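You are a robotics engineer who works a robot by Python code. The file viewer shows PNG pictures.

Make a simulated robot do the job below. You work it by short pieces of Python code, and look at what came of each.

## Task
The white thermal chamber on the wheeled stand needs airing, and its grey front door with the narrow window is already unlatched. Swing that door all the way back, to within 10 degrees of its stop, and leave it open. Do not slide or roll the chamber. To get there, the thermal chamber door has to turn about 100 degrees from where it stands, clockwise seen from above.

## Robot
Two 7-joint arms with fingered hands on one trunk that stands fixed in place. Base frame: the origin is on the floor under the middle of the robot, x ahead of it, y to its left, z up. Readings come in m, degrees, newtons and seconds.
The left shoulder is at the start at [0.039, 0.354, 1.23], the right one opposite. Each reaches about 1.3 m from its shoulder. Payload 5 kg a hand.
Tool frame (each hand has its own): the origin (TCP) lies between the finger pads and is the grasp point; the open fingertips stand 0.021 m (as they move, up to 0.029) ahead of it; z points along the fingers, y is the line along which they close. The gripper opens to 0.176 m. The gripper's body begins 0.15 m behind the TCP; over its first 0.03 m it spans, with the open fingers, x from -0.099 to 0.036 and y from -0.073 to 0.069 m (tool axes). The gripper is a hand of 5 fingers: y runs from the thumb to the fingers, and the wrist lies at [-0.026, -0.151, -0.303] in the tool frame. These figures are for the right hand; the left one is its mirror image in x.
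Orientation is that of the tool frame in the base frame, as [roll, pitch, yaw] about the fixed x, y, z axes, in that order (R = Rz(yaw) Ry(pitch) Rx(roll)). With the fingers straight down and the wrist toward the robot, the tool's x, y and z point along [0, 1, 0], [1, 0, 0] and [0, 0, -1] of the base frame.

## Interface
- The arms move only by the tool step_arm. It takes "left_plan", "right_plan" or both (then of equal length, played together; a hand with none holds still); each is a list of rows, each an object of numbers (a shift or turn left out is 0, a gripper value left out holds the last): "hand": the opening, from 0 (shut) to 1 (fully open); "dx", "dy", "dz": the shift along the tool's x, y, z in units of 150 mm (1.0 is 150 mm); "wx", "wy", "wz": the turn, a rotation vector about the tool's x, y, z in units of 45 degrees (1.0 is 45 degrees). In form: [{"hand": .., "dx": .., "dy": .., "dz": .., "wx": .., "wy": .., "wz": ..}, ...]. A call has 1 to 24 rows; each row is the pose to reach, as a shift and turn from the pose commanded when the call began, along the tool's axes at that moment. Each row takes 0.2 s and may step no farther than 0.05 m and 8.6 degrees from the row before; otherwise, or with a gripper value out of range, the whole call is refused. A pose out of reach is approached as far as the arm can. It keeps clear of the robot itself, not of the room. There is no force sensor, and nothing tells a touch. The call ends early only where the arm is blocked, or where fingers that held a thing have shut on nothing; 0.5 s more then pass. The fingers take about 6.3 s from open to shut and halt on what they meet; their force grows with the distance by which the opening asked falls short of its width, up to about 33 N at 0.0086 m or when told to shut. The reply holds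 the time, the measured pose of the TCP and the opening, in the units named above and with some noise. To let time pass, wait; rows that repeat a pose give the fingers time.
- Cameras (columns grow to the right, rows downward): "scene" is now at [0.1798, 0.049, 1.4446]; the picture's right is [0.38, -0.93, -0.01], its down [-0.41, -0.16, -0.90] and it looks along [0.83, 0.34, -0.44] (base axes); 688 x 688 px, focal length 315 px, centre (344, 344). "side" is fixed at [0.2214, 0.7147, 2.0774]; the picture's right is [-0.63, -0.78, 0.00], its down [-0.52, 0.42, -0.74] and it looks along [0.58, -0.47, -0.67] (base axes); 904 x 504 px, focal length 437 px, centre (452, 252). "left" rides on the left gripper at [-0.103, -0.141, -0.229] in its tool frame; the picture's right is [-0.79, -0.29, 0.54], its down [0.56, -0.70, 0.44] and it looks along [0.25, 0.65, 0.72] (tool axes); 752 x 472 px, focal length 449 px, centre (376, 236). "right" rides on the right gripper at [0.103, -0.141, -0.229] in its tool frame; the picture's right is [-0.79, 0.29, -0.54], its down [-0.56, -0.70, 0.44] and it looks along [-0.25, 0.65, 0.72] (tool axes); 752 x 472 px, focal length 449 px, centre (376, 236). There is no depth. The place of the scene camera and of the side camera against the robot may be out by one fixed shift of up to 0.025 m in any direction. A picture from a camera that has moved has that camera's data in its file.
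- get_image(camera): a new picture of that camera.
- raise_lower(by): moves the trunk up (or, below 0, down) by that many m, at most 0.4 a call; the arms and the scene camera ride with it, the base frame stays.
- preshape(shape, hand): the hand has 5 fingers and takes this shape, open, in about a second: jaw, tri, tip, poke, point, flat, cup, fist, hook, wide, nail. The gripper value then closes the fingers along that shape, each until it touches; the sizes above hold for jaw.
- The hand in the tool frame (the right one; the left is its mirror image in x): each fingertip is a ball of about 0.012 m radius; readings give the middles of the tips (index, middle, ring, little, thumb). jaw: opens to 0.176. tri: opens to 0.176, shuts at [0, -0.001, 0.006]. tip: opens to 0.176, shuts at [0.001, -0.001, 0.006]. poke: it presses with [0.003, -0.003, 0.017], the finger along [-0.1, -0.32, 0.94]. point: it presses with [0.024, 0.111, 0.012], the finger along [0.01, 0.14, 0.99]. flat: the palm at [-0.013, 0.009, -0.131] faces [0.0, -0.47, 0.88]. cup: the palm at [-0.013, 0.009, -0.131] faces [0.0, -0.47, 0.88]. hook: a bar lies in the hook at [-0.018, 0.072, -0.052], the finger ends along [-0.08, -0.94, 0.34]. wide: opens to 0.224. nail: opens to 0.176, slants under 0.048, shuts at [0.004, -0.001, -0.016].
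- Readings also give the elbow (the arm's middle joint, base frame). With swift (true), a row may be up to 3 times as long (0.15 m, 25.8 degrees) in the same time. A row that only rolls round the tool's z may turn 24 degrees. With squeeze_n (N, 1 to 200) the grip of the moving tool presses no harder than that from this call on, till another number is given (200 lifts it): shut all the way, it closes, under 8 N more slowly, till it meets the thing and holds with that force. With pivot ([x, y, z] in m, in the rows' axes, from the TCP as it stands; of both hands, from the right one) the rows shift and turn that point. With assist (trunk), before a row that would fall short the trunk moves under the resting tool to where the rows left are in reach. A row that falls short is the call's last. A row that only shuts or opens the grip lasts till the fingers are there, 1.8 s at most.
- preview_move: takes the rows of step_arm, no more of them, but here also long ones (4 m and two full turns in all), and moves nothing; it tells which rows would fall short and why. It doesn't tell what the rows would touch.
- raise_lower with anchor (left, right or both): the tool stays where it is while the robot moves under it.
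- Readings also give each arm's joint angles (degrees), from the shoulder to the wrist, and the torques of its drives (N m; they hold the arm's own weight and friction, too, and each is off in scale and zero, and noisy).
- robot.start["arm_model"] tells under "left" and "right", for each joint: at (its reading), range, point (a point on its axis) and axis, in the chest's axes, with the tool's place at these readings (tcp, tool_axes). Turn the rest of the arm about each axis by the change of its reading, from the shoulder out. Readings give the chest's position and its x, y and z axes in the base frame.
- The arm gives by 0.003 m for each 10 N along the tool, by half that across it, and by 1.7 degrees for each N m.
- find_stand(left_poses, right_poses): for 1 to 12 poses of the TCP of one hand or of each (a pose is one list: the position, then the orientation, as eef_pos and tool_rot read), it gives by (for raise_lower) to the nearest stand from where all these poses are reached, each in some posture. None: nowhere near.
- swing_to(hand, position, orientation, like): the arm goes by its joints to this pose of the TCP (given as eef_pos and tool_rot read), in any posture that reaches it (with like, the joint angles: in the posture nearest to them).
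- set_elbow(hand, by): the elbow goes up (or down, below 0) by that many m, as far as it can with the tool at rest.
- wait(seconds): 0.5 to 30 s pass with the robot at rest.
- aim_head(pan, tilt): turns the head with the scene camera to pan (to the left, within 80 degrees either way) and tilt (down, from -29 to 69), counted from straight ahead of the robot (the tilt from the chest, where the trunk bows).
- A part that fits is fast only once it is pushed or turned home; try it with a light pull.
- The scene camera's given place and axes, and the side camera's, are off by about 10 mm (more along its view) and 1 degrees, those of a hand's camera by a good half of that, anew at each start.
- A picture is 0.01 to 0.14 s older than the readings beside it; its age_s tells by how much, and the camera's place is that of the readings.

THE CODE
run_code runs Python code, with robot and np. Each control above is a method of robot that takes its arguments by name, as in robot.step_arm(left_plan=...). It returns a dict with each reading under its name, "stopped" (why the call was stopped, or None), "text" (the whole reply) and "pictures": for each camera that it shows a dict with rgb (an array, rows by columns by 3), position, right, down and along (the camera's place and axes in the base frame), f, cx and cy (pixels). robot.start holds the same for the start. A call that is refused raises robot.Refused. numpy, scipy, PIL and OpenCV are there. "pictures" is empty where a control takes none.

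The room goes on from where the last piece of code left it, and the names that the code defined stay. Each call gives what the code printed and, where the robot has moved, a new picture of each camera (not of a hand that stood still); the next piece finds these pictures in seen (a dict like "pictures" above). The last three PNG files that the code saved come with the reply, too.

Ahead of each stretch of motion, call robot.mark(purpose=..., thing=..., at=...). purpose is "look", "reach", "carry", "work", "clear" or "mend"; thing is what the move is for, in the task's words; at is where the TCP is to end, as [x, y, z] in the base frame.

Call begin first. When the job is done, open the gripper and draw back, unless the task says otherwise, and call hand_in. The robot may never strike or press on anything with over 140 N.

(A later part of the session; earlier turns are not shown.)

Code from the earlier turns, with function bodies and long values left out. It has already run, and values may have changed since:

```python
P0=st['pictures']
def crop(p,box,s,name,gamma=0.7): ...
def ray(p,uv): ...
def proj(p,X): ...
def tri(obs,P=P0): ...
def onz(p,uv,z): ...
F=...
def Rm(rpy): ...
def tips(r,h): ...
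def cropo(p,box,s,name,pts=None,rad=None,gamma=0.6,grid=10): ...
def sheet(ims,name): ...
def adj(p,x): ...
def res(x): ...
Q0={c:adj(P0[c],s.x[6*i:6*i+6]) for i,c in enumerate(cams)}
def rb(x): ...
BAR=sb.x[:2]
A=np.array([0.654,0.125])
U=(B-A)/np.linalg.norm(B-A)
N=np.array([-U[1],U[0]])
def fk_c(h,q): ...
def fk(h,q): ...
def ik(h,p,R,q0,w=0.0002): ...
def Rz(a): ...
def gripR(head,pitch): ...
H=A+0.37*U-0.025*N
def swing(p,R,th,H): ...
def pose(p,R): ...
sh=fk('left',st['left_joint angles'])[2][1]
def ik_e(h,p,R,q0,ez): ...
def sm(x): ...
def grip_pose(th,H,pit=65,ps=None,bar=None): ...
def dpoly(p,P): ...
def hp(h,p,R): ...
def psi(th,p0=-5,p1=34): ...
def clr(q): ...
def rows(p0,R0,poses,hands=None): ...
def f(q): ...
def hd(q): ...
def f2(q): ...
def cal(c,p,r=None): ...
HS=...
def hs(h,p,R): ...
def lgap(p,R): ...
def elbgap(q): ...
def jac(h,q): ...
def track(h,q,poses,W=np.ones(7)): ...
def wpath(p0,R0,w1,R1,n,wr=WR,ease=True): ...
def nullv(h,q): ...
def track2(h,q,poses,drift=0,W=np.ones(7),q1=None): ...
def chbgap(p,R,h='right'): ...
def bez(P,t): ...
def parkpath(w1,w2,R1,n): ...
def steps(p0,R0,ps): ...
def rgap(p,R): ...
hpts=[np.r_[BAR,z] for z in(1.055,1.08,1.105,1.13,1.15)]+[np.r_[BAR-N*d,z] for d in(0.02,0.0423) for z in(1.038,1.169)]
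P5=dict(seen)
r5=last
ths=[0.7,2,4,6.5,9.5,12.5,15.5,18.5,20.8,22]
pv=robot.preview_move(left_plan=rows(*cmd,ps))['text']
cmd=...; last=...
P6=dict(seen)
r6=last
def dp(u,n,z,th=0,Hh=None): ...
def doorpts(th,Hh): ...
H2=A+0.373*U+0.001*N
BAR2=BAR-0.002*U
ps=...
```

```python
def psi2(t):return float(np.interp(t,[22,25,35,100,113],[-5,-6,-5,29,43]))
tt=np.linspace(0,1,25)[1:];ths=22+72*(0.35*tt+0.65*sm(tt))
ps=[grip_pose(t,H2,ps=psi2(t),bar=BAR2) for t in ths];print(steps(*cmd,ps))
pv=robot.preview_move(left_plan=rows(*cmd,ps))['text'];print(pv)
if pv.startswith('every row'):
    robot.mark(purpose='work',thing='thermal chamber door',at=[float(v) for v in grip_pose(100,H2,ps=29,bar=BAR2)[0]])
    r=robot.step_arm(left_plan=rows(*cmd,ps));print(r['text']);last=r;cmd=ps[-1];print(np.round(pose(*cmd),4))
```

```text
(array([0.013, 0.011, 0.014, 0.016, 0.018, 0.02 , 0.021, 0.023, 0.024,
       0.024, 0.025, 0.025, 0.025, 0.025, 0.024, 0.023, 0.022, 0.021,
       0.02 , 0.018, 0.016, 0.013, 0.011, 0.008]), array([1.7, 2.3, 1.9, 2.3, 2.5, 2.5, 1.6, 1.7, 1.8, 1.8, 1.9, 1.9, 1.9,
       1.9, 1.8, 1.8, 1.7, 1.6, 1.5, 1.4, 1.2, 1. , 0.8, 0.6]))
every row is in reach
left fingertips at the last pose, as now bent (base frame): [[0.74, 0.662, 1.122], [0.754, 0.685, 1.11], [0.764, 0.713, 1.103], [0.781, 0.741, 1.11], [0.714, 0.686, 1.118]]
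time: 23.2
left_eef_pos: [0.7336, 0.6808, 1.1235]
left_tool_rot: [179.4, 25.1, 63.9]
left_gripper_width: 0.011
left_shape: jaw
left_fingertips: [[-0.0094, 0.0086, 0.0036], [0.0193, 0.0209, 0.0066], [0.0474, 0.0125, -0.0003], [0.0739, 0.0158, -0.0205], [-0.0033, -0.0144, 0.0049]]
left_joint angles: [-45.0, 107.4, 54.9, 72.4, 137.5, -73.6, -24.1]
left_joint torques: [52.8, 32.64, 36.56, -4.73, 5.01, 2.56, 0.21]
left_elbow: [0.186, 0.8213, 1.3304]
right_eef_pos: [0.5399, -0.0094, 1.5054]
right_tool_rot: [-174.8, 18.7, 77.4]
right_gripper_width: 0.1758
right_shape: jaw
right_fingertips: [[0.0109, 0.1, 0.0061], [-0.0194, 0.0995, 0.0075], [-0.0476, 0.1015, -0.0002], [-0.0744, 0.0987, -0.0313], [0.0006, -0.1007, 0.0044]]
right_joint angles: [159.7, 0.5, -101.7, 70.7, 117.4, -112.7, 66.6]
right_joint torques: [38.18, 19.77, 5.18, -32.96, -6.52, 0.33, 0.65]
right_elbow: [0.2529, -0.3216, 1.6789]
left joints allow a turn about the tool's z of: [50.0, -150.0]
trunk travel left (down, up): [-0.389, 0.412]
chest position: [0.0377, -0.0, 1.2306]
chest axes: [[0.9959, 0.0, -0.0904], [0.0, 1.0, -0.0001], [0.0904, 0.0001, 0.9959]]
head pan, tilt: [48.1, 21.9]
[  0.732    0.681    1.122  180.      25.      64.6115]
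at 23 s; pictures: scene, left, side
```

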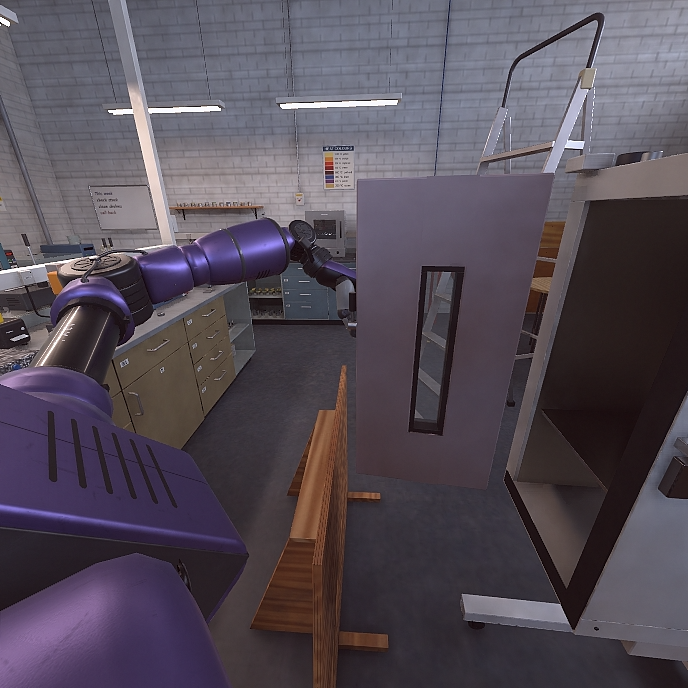

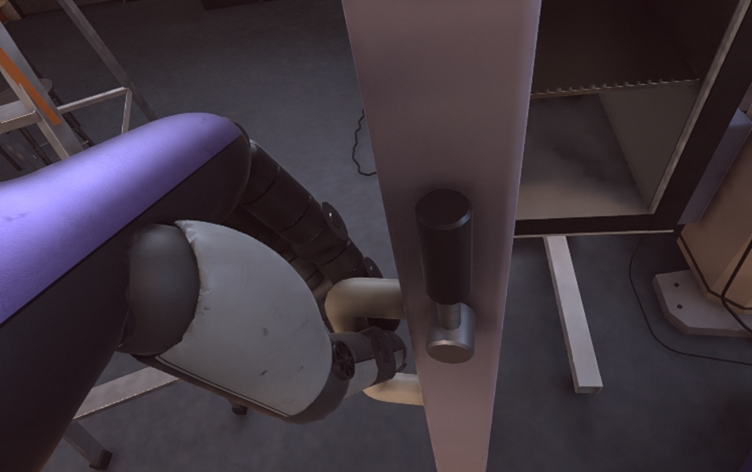

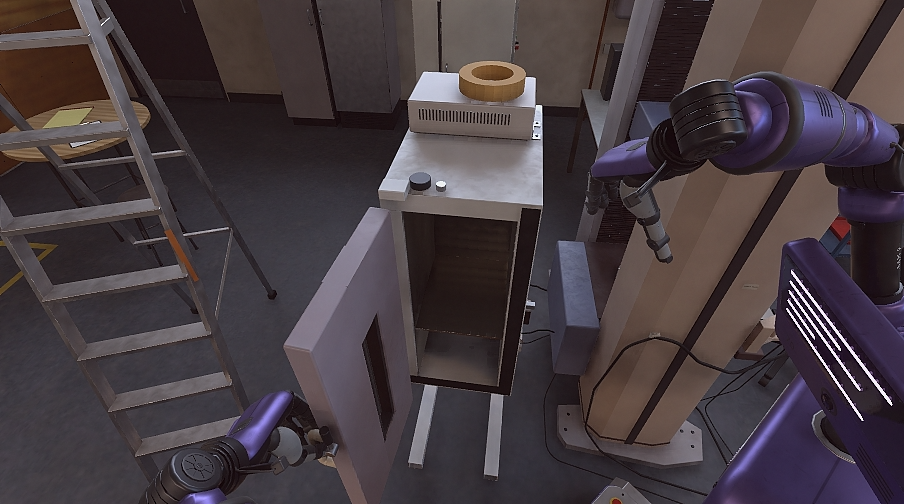

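```python
P7=dict(seen);r7=last
S=cal('side',seen['side'])
for nm,uv in dict(FR=(284,346),BR=(308,352),FL=(370,207),BL=(388,210)).items():
    X=onz(S,uv,1.518);v=X[:2]-H2;print(nm,np.round(X,3),round(np.linalg.norm(v),3),round(222.75-np.degrees(np.arctan2(v[1],v[0])),1))
cropo(S,(270,190,420,370),6,'a.png',doorpts(93,H2))
QL=cal('left',seen['left']);cropo(QL,(290,230,500,430),5,'b.png',[swing(p,np.eye(3),93,H2)[0] for p in hpts]+list(tips(last,'left')[[0,1,4]]),0.011,grid=20)
```

```text
FR [0.691 0.672 1.518] 0.376 93.9
BR [0.658 0.648 1.518] 0.381 87.7
FL [0.921 0.38  1.518] 0.006 54.8
BL [0.888 0.356 1.518] 0.046 372.6
at 23 s; pictures: a.png, b.png
```

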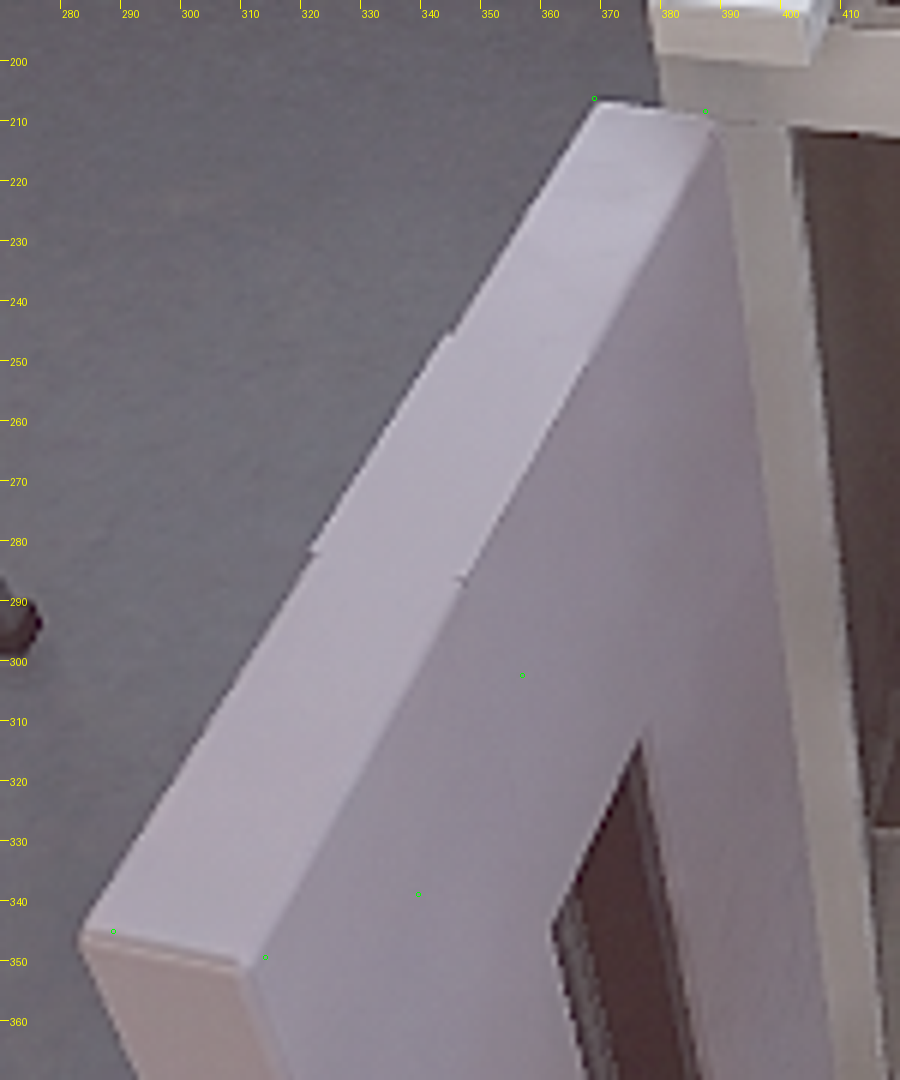

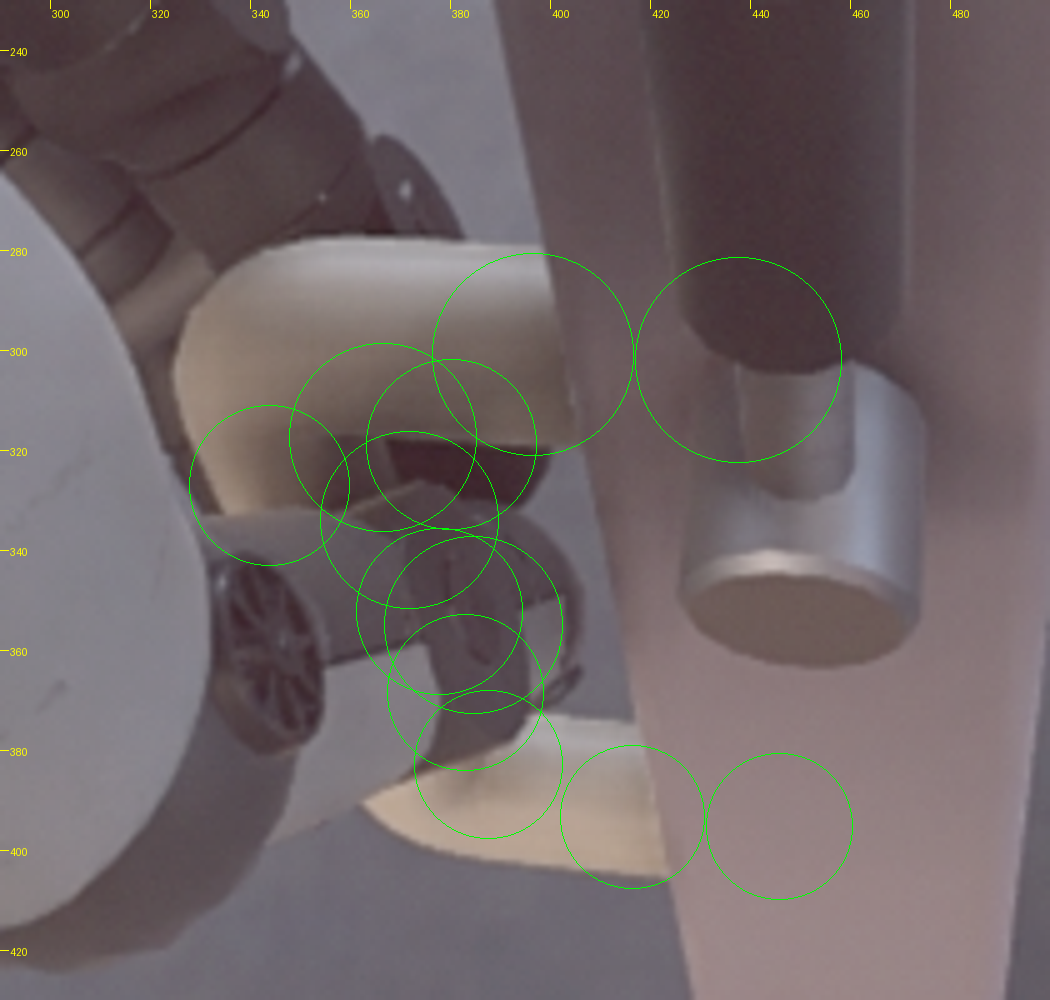

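```python
from scipy.ndimage import map_coordinates,gaussian_filter
def door_angle(p):
    S=cal('side',p);g=gaussian_filter(p['rgb'].astype(float).mean(2),0.7);best=[]
    tl=np.arange(85,120,0.1)
    for th in tl:
        a=proj(S,np.array([dp(u,-0.003,1.518,th,H2) for u in np.linspace(0.01,0.11,14)]));b=proj(S,np.array([dp(u,0.003,1.518,th,H2) for u in np.linspace(0.01,0.11,14)]))
        best.append(np.mean(map_coordinates(g,(a[:,::-1]-.5).T,order=1)-map_coordinates(g,(b[:,::-1]-.5).T,order=1)))
    return float(tl[np.argmax(best)])
def lag(r,c):
    v=c[0][:2]-H2;t=np.array([v[1],-v[0]])/np.linalg.norm(v);return float((c[0][:2]-np.array(r['left_eef_pos'])[:2])@t)
a0=door_angle(seen['side']);l0=lag(last,cmd);print(a0,l0)
thc=94
if abs(a0-94)<1:
  for tg in(99.5,102,104.5,107):
    n=5 if tg<100 else 2
    ths=thc+(tg-thc)*(np.array([0.2,0.48,0.73,0.9,1]) if n==5 else np.array([0.5,1]))
    ps=[grip_pose(t,H2,ps=psi2(t),bar=BAR2) for t in ths]
    r=robot.step_arm(left_plan=rows(*cmd,ps));last=r;cmd=ps[-1];thc=tg
    pic=r['pictures'].get('side') or robot.get_image(camera='side')['pictures']['side']
    a=door_angle(pic);print(tg,round(a,1),'lag',round(lag(r,cmd)-l0,4),r['left_gripper_width'],r['left_joint torques'],r['stopped'])
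    if r['stopped'] or (tg-94)-(a-a0)>0.7 or lag(r,cmd)-l0>0.003:break
print(last['text'])
```

```text
94.19999999999948 -0.001246551517779814
99.5 99.6 lag 0.0039 0.0101 [57.84, 28.62, 34.03, -8.88, 3.9, 4.83, -0.15] None
time: 24.7
left_eef_pos: [0.7604, 0.6957, 1.1239]
left_tool_rot: [179.4, 25.0, 61.4]
left_gripper_width: 0.0101
left_shape: jaw
left_fingertips: [[-0.01, 0.0065, 0.0036], [0.02, 0.0227, 0.0067], [0.0474, 0.0125, -0.0003], [0.0739, 0.0158, -0.0205], [-0.001, -0.015, 0.004]]
left_joint angles: [-49.8, 113.0, 55.8, 62.4, 142.7, -76.9, -31.2]
left_joint torques: [57.84, 28.62, 34.03, -8.88, 3.9, 4.83, -0.15]
left_elbow: [0.233, 0.8026, 1.3412]
right_eef_pos: [0.5397, -0.0106, 1.5036]
right_tool_rot: [-175.0, 18.7, 77.3]
right_gripper_width: 0.1758
right_shape: jaw
right_fingertips: [[0.0109, 0.1, 0.0061], [-0.0194, 0.0995, 0.0075], [-0.0476, 0.1015, -0.0002], [-0.0744, 0.0987, -0.0313], [0.0006, -0.1007, 0.0044]]
right_joint angles: [159.7, 0.5, -101.7, 70.8, 117.4, -112.7, 66.6]
right_joint torques: [38.1, 19.87, 5.13, -32.33, -6.74, 0.28, 0.66]
right_elbow: [0.2526, -0.3243, 1.6807]
left joints allow a turn about the tool's z of: [30.0, -140.0]
trunk travel left (down, up): [-0.389, 0.412]
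chest position: [0.0372, -0.0003, 1.2306]
chest axes: [[0.9959, 0.0, -0.09], [0.0, 1.0, 0.0001], [0.09, -0.0001, 0.9959]]
head pan, tilt: [48.1, 21.9]
at 25 s; pictures: scene, left, side
```

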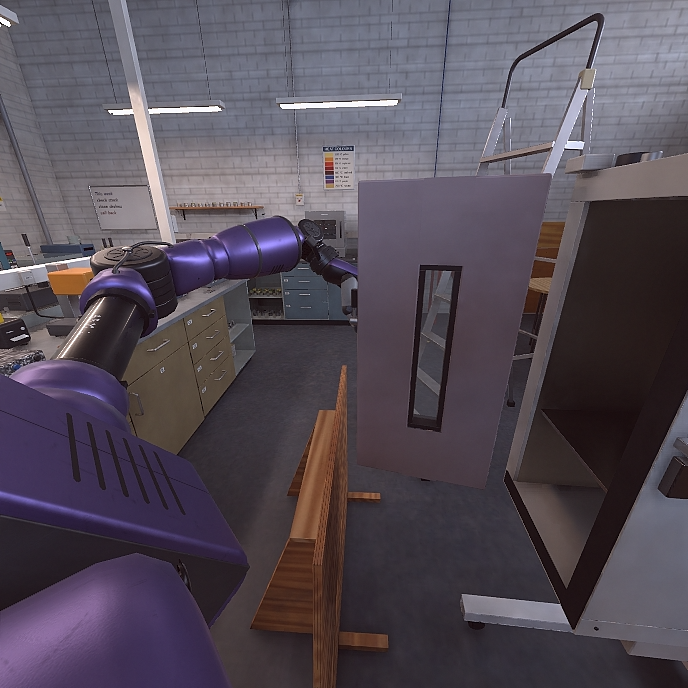

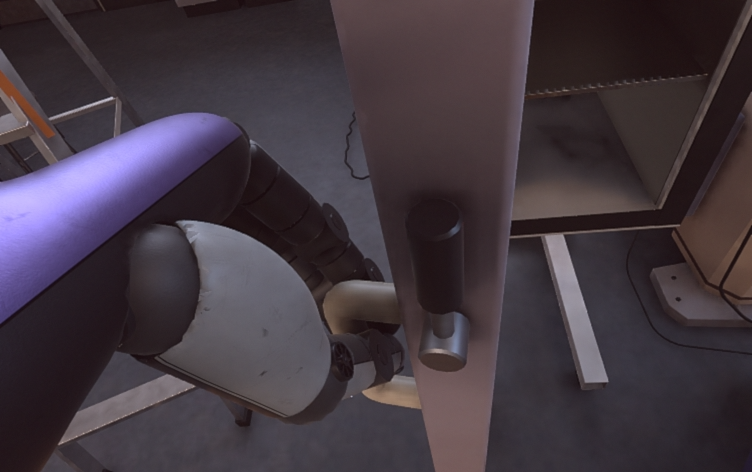

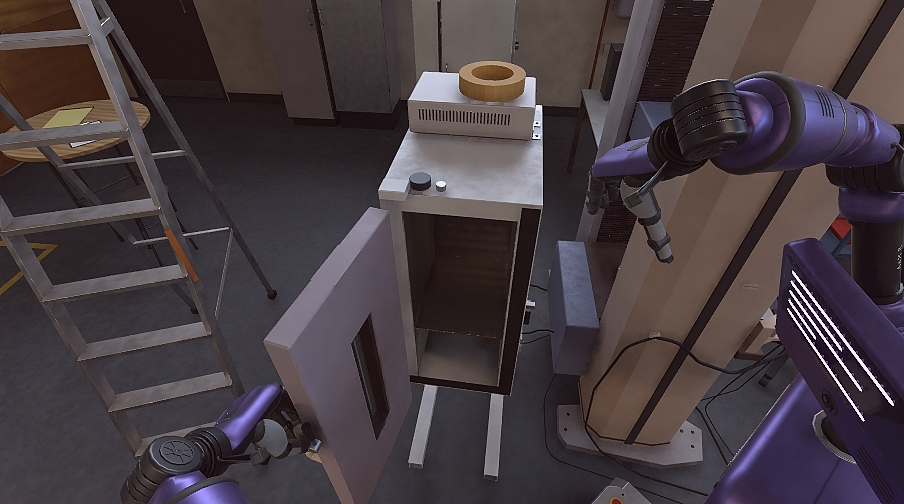

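```python
a1=door_angle(seen['side']);print(a1);ap_=a1
for tg in(101.3,103.5,105.7,107.5):
    ths=thc+(tg-thc)*np.array([0.5,1]);d=tg-thc
    ps=[grip_pose(t,H2,ps=psi2(t),bar=BAR2) for t in ths]
    r=robot.step_arm(left_plan=rows(*cmd,ps));last=r;cmd=ps[-1];thc=tg
    pic=robot.get_image(camera='side')['pictures']['side']
    a=door_angle(pic);print(tg,round(a,1),'lag',round(lag(r,cmd),4),r['left_gripper_width'],r['left_joint torques'],r['stopped'])
    if r['stopped'] or (a-ap_)<d-0.7 or lag(r,cmd)>0.007:break
    ap_=a
print(last['text'])
```

```text
99.59999999999917
101.3 99.6 lag 0.0103 0.0084 [60.95, 28.79, 34.82, -16.32, 2.21, 11.05, -0.88] None
time: 25.5
left_eef_pos: [0.7647, 0.6951, 1.1234]
left_tool_rot: [-180.0, 25.3, 61.2]
left_gripper_width: 0.0084
left_shape: jaw
left_fingertips: [[-0.0104, 0.0062, 0.0025], [0.0206, 0.0197, 0.007], [0.0474, 0.0125, -0.0003], [0.0739, 0.0158, -0.0205], [-0.0044, -0.0171, 0.005]]
left_joint angles: [-50.9, 114.3, 55.9, 60.3, 143.6, -78.0, -32.2]
left_joint torques: [60.95, 28.79, 34.82, -16.32, 2.21, 11.05, -0.88]
left_elbow: [0.2424, 0.7974, 1.3495]
right_eef_pos: [0.5377, -0.0125, 1.5054]
right_tool_rot: [-174.9, 18.7, 77.3]
right_gripper_width: 0.1758
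right_shape: jaw
right_fingertips: [[0.0109, 0.1, 0.0061], [-0.0194, 0.0995, 0.0075], [-0.0476, 0.1015, -0.0002], [-0.0744, 0.0987, -0.0313], [0.0006, -0.1007, 0.0044]]
right_joint angles: [159.7, 0.5, -101.7, 70.8, 117.3, -112.7, 66.6]
right_joint torques: [37.49, 20.16, 4.5, -32.77, -6.7, 0.32, 0.59]
right_elbow: [0.2526, -0.3243, 1.6807]
left joints allow a turn about the tool's z of: [30.0, -140.0]
trunk travel left (down, up): [-0.389, 0.412]
chest position: [0.0344, -0.0003, 1.2309]
chest axes: [[0.9961, 0.0001, -0.0887], [0.0, 1.0, 0.0006], [0.0887, -0.0006, 0.9961]]
head pan, tilt: [48.1, 21.9]
at 26 s; pictures: scene, left, side
```

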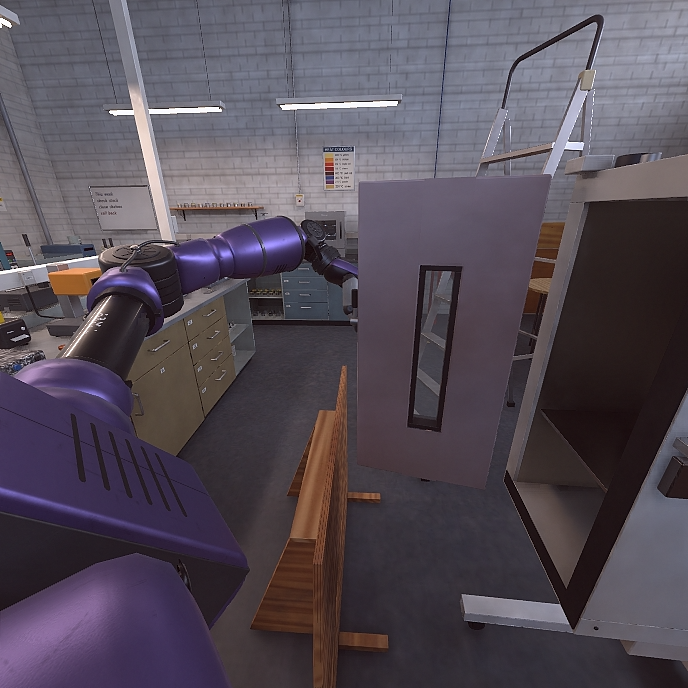

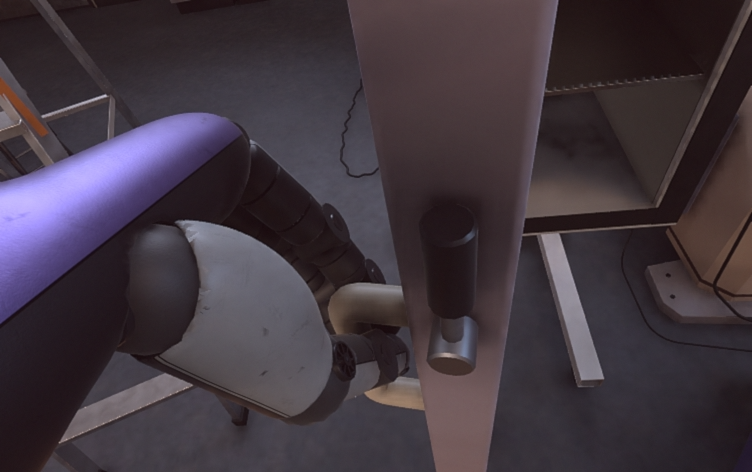

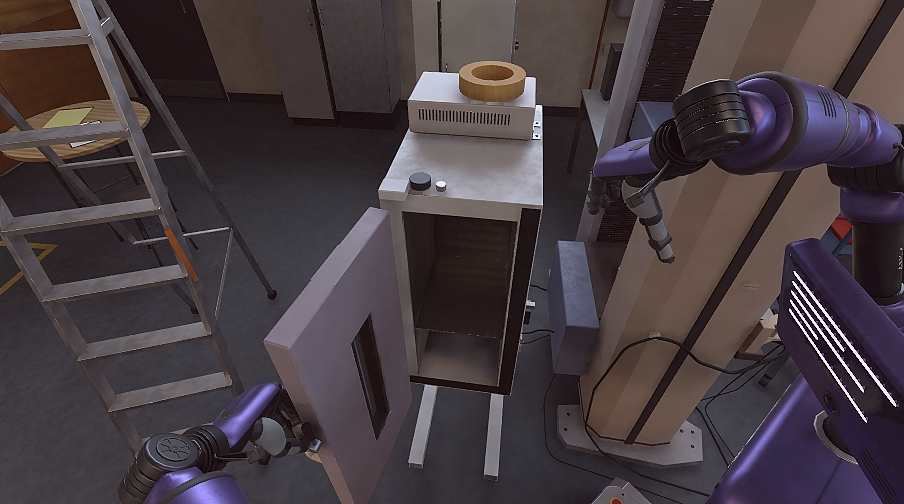

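```python
P8=dict(seen)
TH=99.6
DP=np.array([dp(u,n,0,TH,H2)[:2] for u,n in[(0,0),(0.37,0),(0.37,-0.043),(0,-0.043)]]);LAT=dp(-0.018,-0.022,0,TH,H2)[:2];BN=swing(np.r_[BAR2,0],np.eye(3),TH,H2)[0][:2]
p1,R1=grip_pose(99.5,H2,ps=29,bar=BAR2);hdv=Rz(-47.25+29-99.5)[:,0]
def dgap(p,R,o):
    S_=HS.copy();k=(1-o)
    S_[[0,1],1]-=0.088*k;S_[2,1]+=0.088*k;S_[[3,4],1]-=0.045*k;S_[8,1]+=0.04*k
    X=p+(S_[:,:3]*[-1,1,1])@R.T
    return round(min(dpoly(x,DP)-r for x,r in zip(X,S_[:,3])),3),round(min(np.hypot(np.linalg.norm(x[:2]-LAT),max(0,x[2]-1.28,1.18-x[2]))-r-0.014 for x,r in zip(X,S_[:,3])),3),round(min(np.hypot(np.linalg.norm(x[:2]-BN),max(0,x[2]-1.17))-r-0.011 for x,r in zip(X,S_[:,3])),3)
p2=p1-0.006*hdv
rel=[(p1,R1),(p1,R1),(p1-0.002*hdv,R1),(p1-0.004*hdv,R1),(p2,R1)];hands=[0.1,0.2,0.24,0.28,0.3]
pend=np.array([0.57,0.85,1.21])
for i,t in enumerate(np.linspace(0,1,20)[1:]):
    t=0.25*t+0.75*sm(t)
    rel.append((bez([p2,p2-0.13*hdv+[0,0,0.03],[0.73,0.89,1.19],pend],t),Rz(38*sm(t*1.25))@R1));hands.append(1.0 if i>2 else 0.33)
o=0.3
for i,((p,R),h_) in enumerate(zip(rel,hands)):
    o=h_ if i<5 else min(h_,o+0.2/6.3)
    print(i,np.round(p,3),round(o,2),[float(v) for v in dgap(p,R,o)],round(np.linalg.norm(p+R@[0.026,-0.151,-0.303]-sh),3))
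print(steps(*cmd,rel));print(robot.preview_move(left_plan=rows(*cmd,rel,hands))['text'])
```

```text
0 [0.762 0.698 1.122] 0.1 [0.012, 0.027, -0.004] 0.859
1 [0.762 0.698 1.122] 0.2 [0.01, 0.027, 0.004] 0.859
2 [0.763 0.7   1.122] 0.24 [0.012, 0.029, 0.008] 0.861
3 [0.764 0.702 1.122] 0.28 [0.015, 0.031, 0.011] 0.863
4 [0.765 0.704 1.122] 0.3 [0.017, 0.033, 0.013] 0.865
5 [0.768 0.71  1.124] 0.33 [0.025, 0.04, 0.015] 0.872
6 [0.773 0.72  1.127] 0.33 [0.035, 0.051, 0.014] 0.881
7 [0.777 0.733 1.13 ] 0.33 [0.049, 0.06, 0.018] 0.89
8 [0.781 0.749 1.135] 0.36 [0.064, 0.069, 0.027] 0.898
9 [0.783 0.765 1.14 ] 0.39 [0.079, 0.079, 0.04] 0.903
10 [0.782 0.782 1.146] 0.43 [0.093, 0.088, 0.053] 0.903
11 [0.778 0.799 1.153] 0.46 [0.106, 0.097, 0.067] 0.897
12 [0.77  0.815 1.159] 0.49 [0.118, 0.104, 0.081] 0.887
13 [0.758 0.829 1.166] 0.52 [0.129, 0.111, 0.094] 0.873
14 [0.742 0.841 1.173] 0.55 [0.14, 0.118, 0.105] 0.856
15 [0.723 0.85  1.18 ] 0.58 [0.15, 0.126, 0.116] 0.838
16 [0.702 0.856 1.186] 0.62 [0.154, 0.135, 0.125] 0.82
17 [0.679 0.86  1.192] 0.65 [0.156, 0.145, 0.133] 0.805
18 [0.655 0.861 1.196] 0.68 [0.156, 0.142, 0.139] 0.793
19 [0.632 0.86  1.201] 0.71 [0.156, 0.139, 0.145] 0.781
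20 [0.611 0.858 1.204] 0.74 [0.157, 0.137, 0.151] 0.77
21 [0.593 0.855 1.207] 0.77 [0.158, 0.136, 0.156] 0.76
22 [0.579 0.852 1.209] 0.81 [0.159, 0.135, 0.161] 0.751
23 [0.57 0.85 1.21] 0.84 [0.16, 0.135, 0.163] 0.746
(array([0.011, 0.   , 0.002, 0.002, 0.002, 0.008, 0.011, 0.014, 0.016,
       0.017, 0.018, 0.018, 0.019, 0.02 , 0.021, 0.022, 0.023, 0.024,
       0.024, 0.023, 0.021, 0.019, 0.015, 0.009]), array([0.4, 0. , 0. , 0. , 0. , 0.1, 0.4, 0.9, 1.7, 2.6, 3.6, 4.4, 4.9,
       5.1, 4.8, 4.1, 3.1, 1.9, 0.5, 0. , 0. , 0. , 0. , 0. ]))
every row is in reach
left fingertips at the last pose, as now bent (base frame): [[0.578, 0.84, 1.212], [0.587, 0.868, 1.196], [0.576, 0.895, 1.19], [0.573, 0.927, 1.198], [0.555, 0.841, 1.208]]
at 26 s; pictures: scene, side
```

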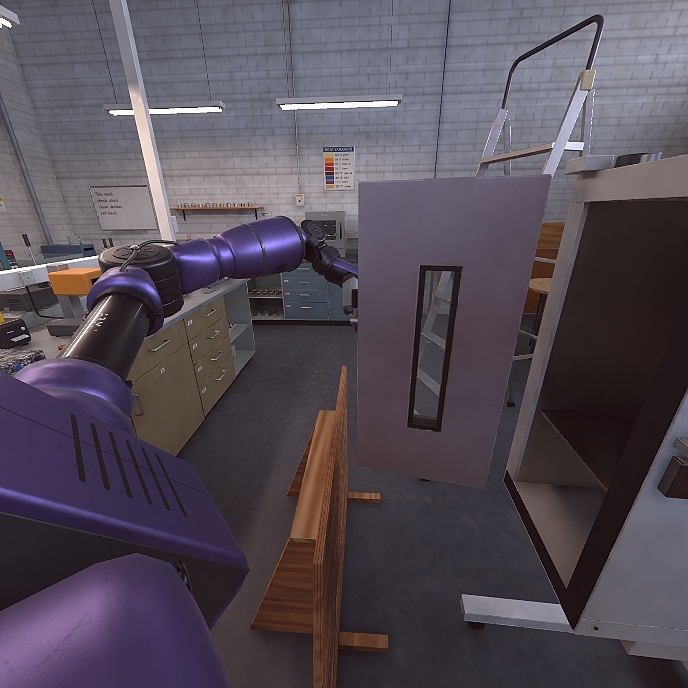

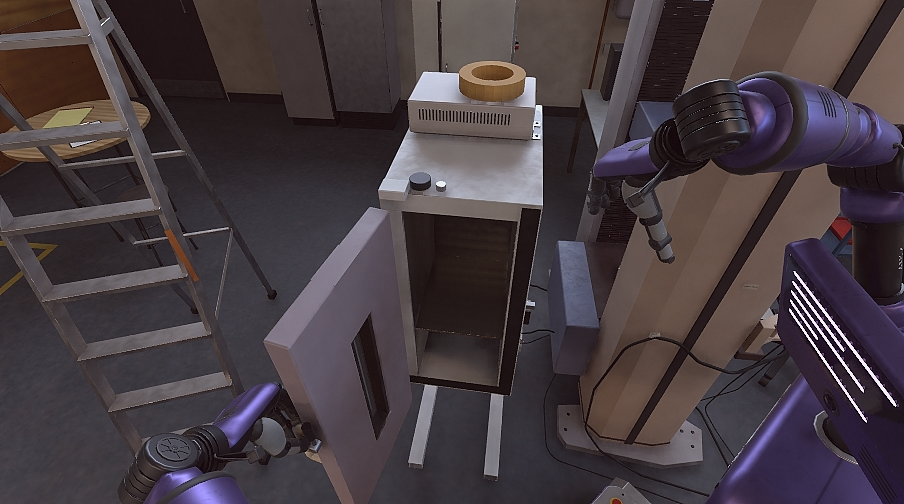

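```python
hands[:5]=[0.05,0.22,0.25,0.28,0.31]
robot.mark(purpose='clear',thing='thermal chamber door',at=[float(v) for v in pend])
r=robot.step_arm(left_plan=rows(*cmd,rel,hands));print(r['text']);last=r;cmd=rel[-1]
pic=robot.get_image(camera='side')['pictures']['side'];print('door angle',door_angle(pic))
import cv2
g=lambda p,b:p['rgb'][b[1]:b[3],b[0]:b[2]].astype(np.float32).mean(2)
for b in[(395,55,555,195),(400,440,510,490)]:print('chamber shift px',cv2.phaseCorrelate(g(P0['side'],b),g(pic,b)))
```

```text
time: 32.3
left_eef_pos: [0.5695, 0.8497, 1.2097]
left_tool_rot: [179.8, 25.1, 100.0]
left_gripper_width: 0.1716
left_shape: jaw
left_fingertips: [[-0.0113, 0.0988, 0.0061], [0.0196, 0.1007, 0.0072], [0.0485, 0.1008, 0.0015], [0.0747, 0.0985, -0.0316], [-0.0004, -0.101, 0.0036]]
left_joint angles: [-14.7, 81.0, 61.7, 87.5, 98.8, -91.6, 13.4]
left_joint torques: [28.69, 56.92, 30.56, 6.61, 2.18, 5.36, -0.1]
left_elbow: [0.0401, 0.8529, 1.1804]
right_eef_pos: [0.5406, -0.0118, 1.5037]
right_tool_rot: [-174.9, 18.6, 77.2]
right_gripper_width: 0.1758
right_shape: jaw
right_fingertips: [[0.0109, 0.1, 0.0061], [-0.0194, 0.0995, 0.0075], [-0.0476, 0.1015, -0.0002], [-0.0744, 0.0987, -0.0313], [0.0006, -0.1007, 0.0044]]
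right_joint angles: [159.6, 0.6, -101.7, 70.9, 117.4, -112.7, 66.7]
right_joint torques: [38.16, 20.24, 5.28, -32.42, -6.57, 0.56, 0.69]
right_elbow: [0.2555, -0.3273, 1.6821]
left joints allow a turn about the tool's z of: [80.0, -150.0]
trunk travel left (down, up): [-0.389, 0.412]
chest position: [0.0362, -0.0006, 1.2306]
chest axes: [[0.996, 0.0, -0.0897], [-0.0001, 1.0, -0.0001], [0.0897, 0.0001, 0.996]]
head pan, tilt: [48.1, 21.9]
door angle 99.39999999999918
chamber shift px ((0.007690540717419481, 0.007602333025303665), 0.9893194733808438)
chamber shift px ((0.007578101538165072, -0.27809380791109106), 0.46798009872436525)
at 32 s; pictures: scene, left, side
```

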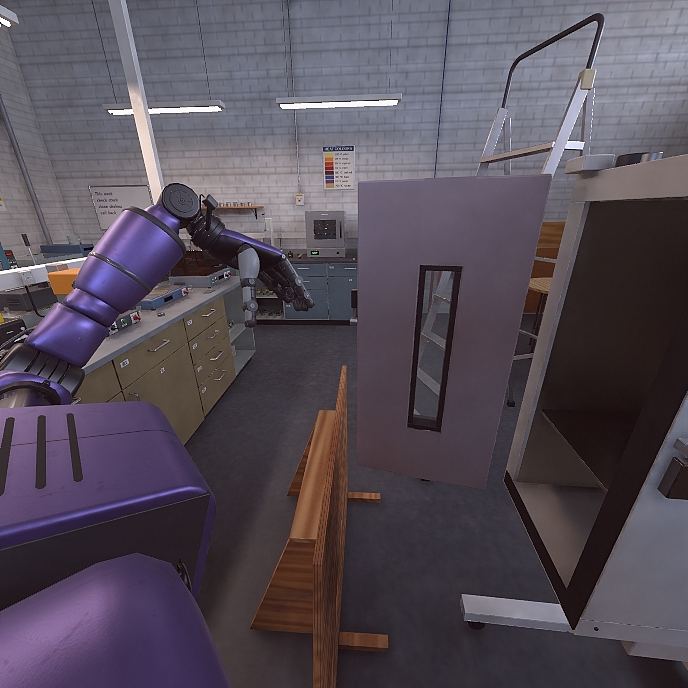

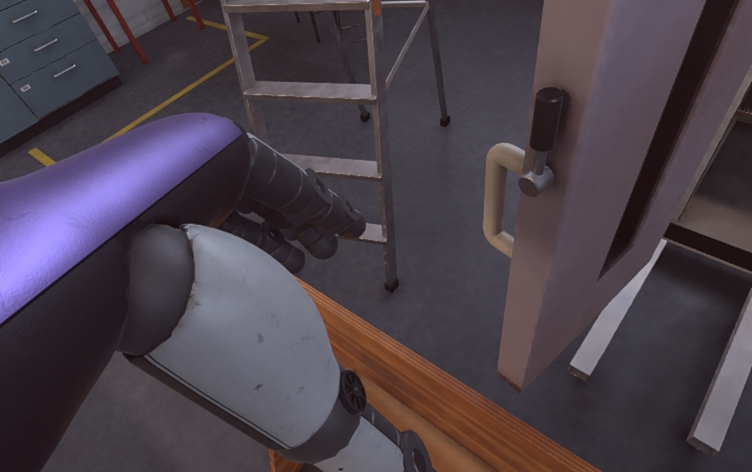

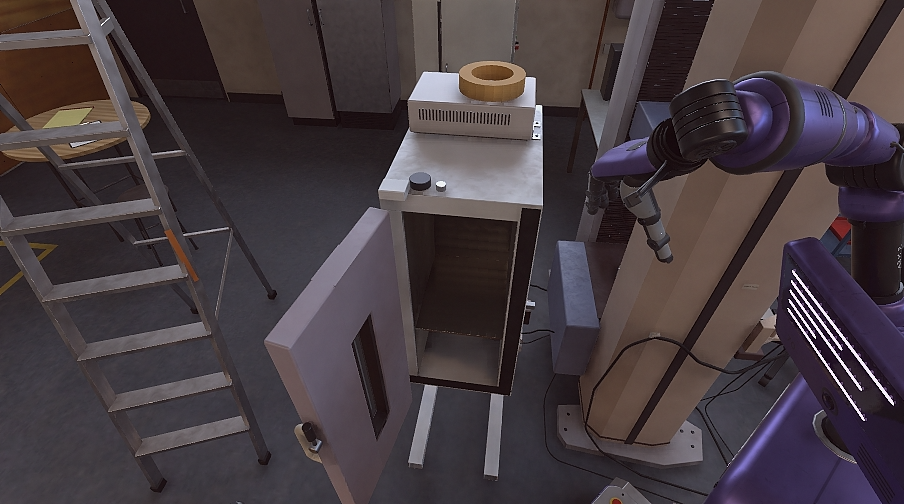

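```python
r=robot.wait(seconds=1.5);print(door_angle(robot.get_image(camera='side')['pictures']['side']),r['left_gripper_width'])
```

```text
99.39999999999918 0.1716
at 34 s; pictures: scene, side
```

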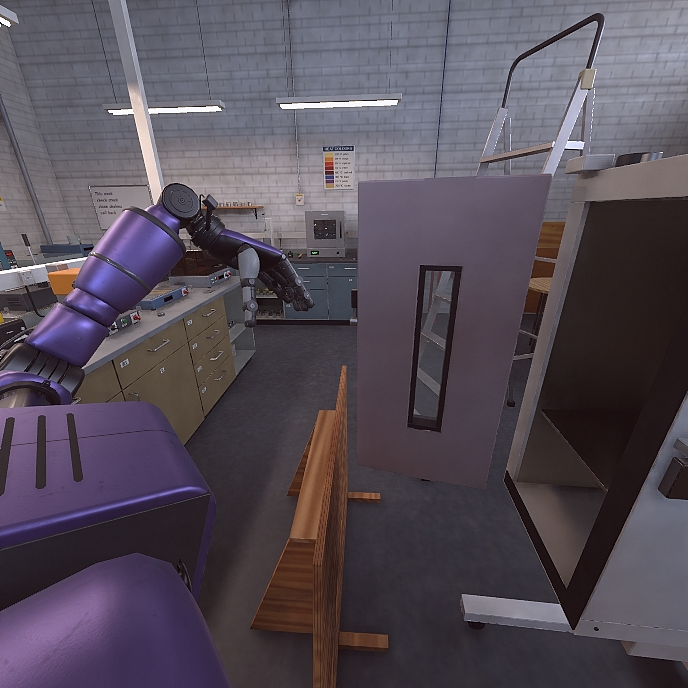

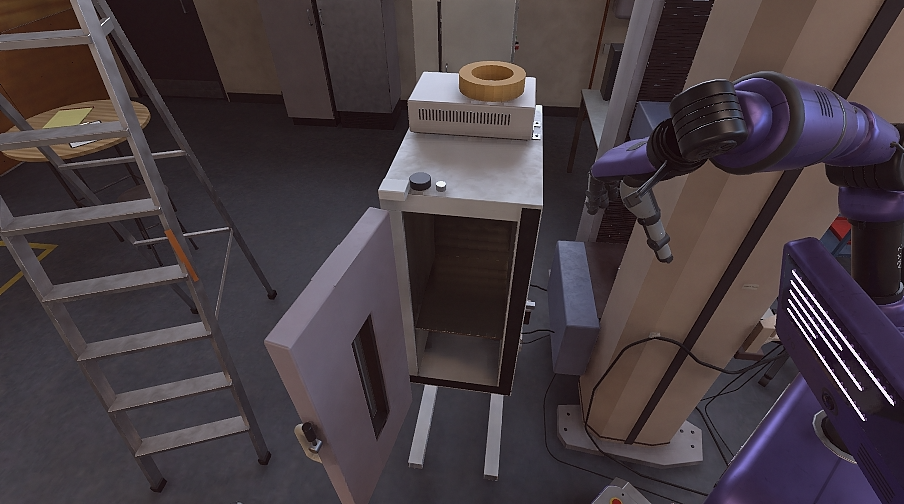

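Request:
hand_in()

```text
Handed in.
```

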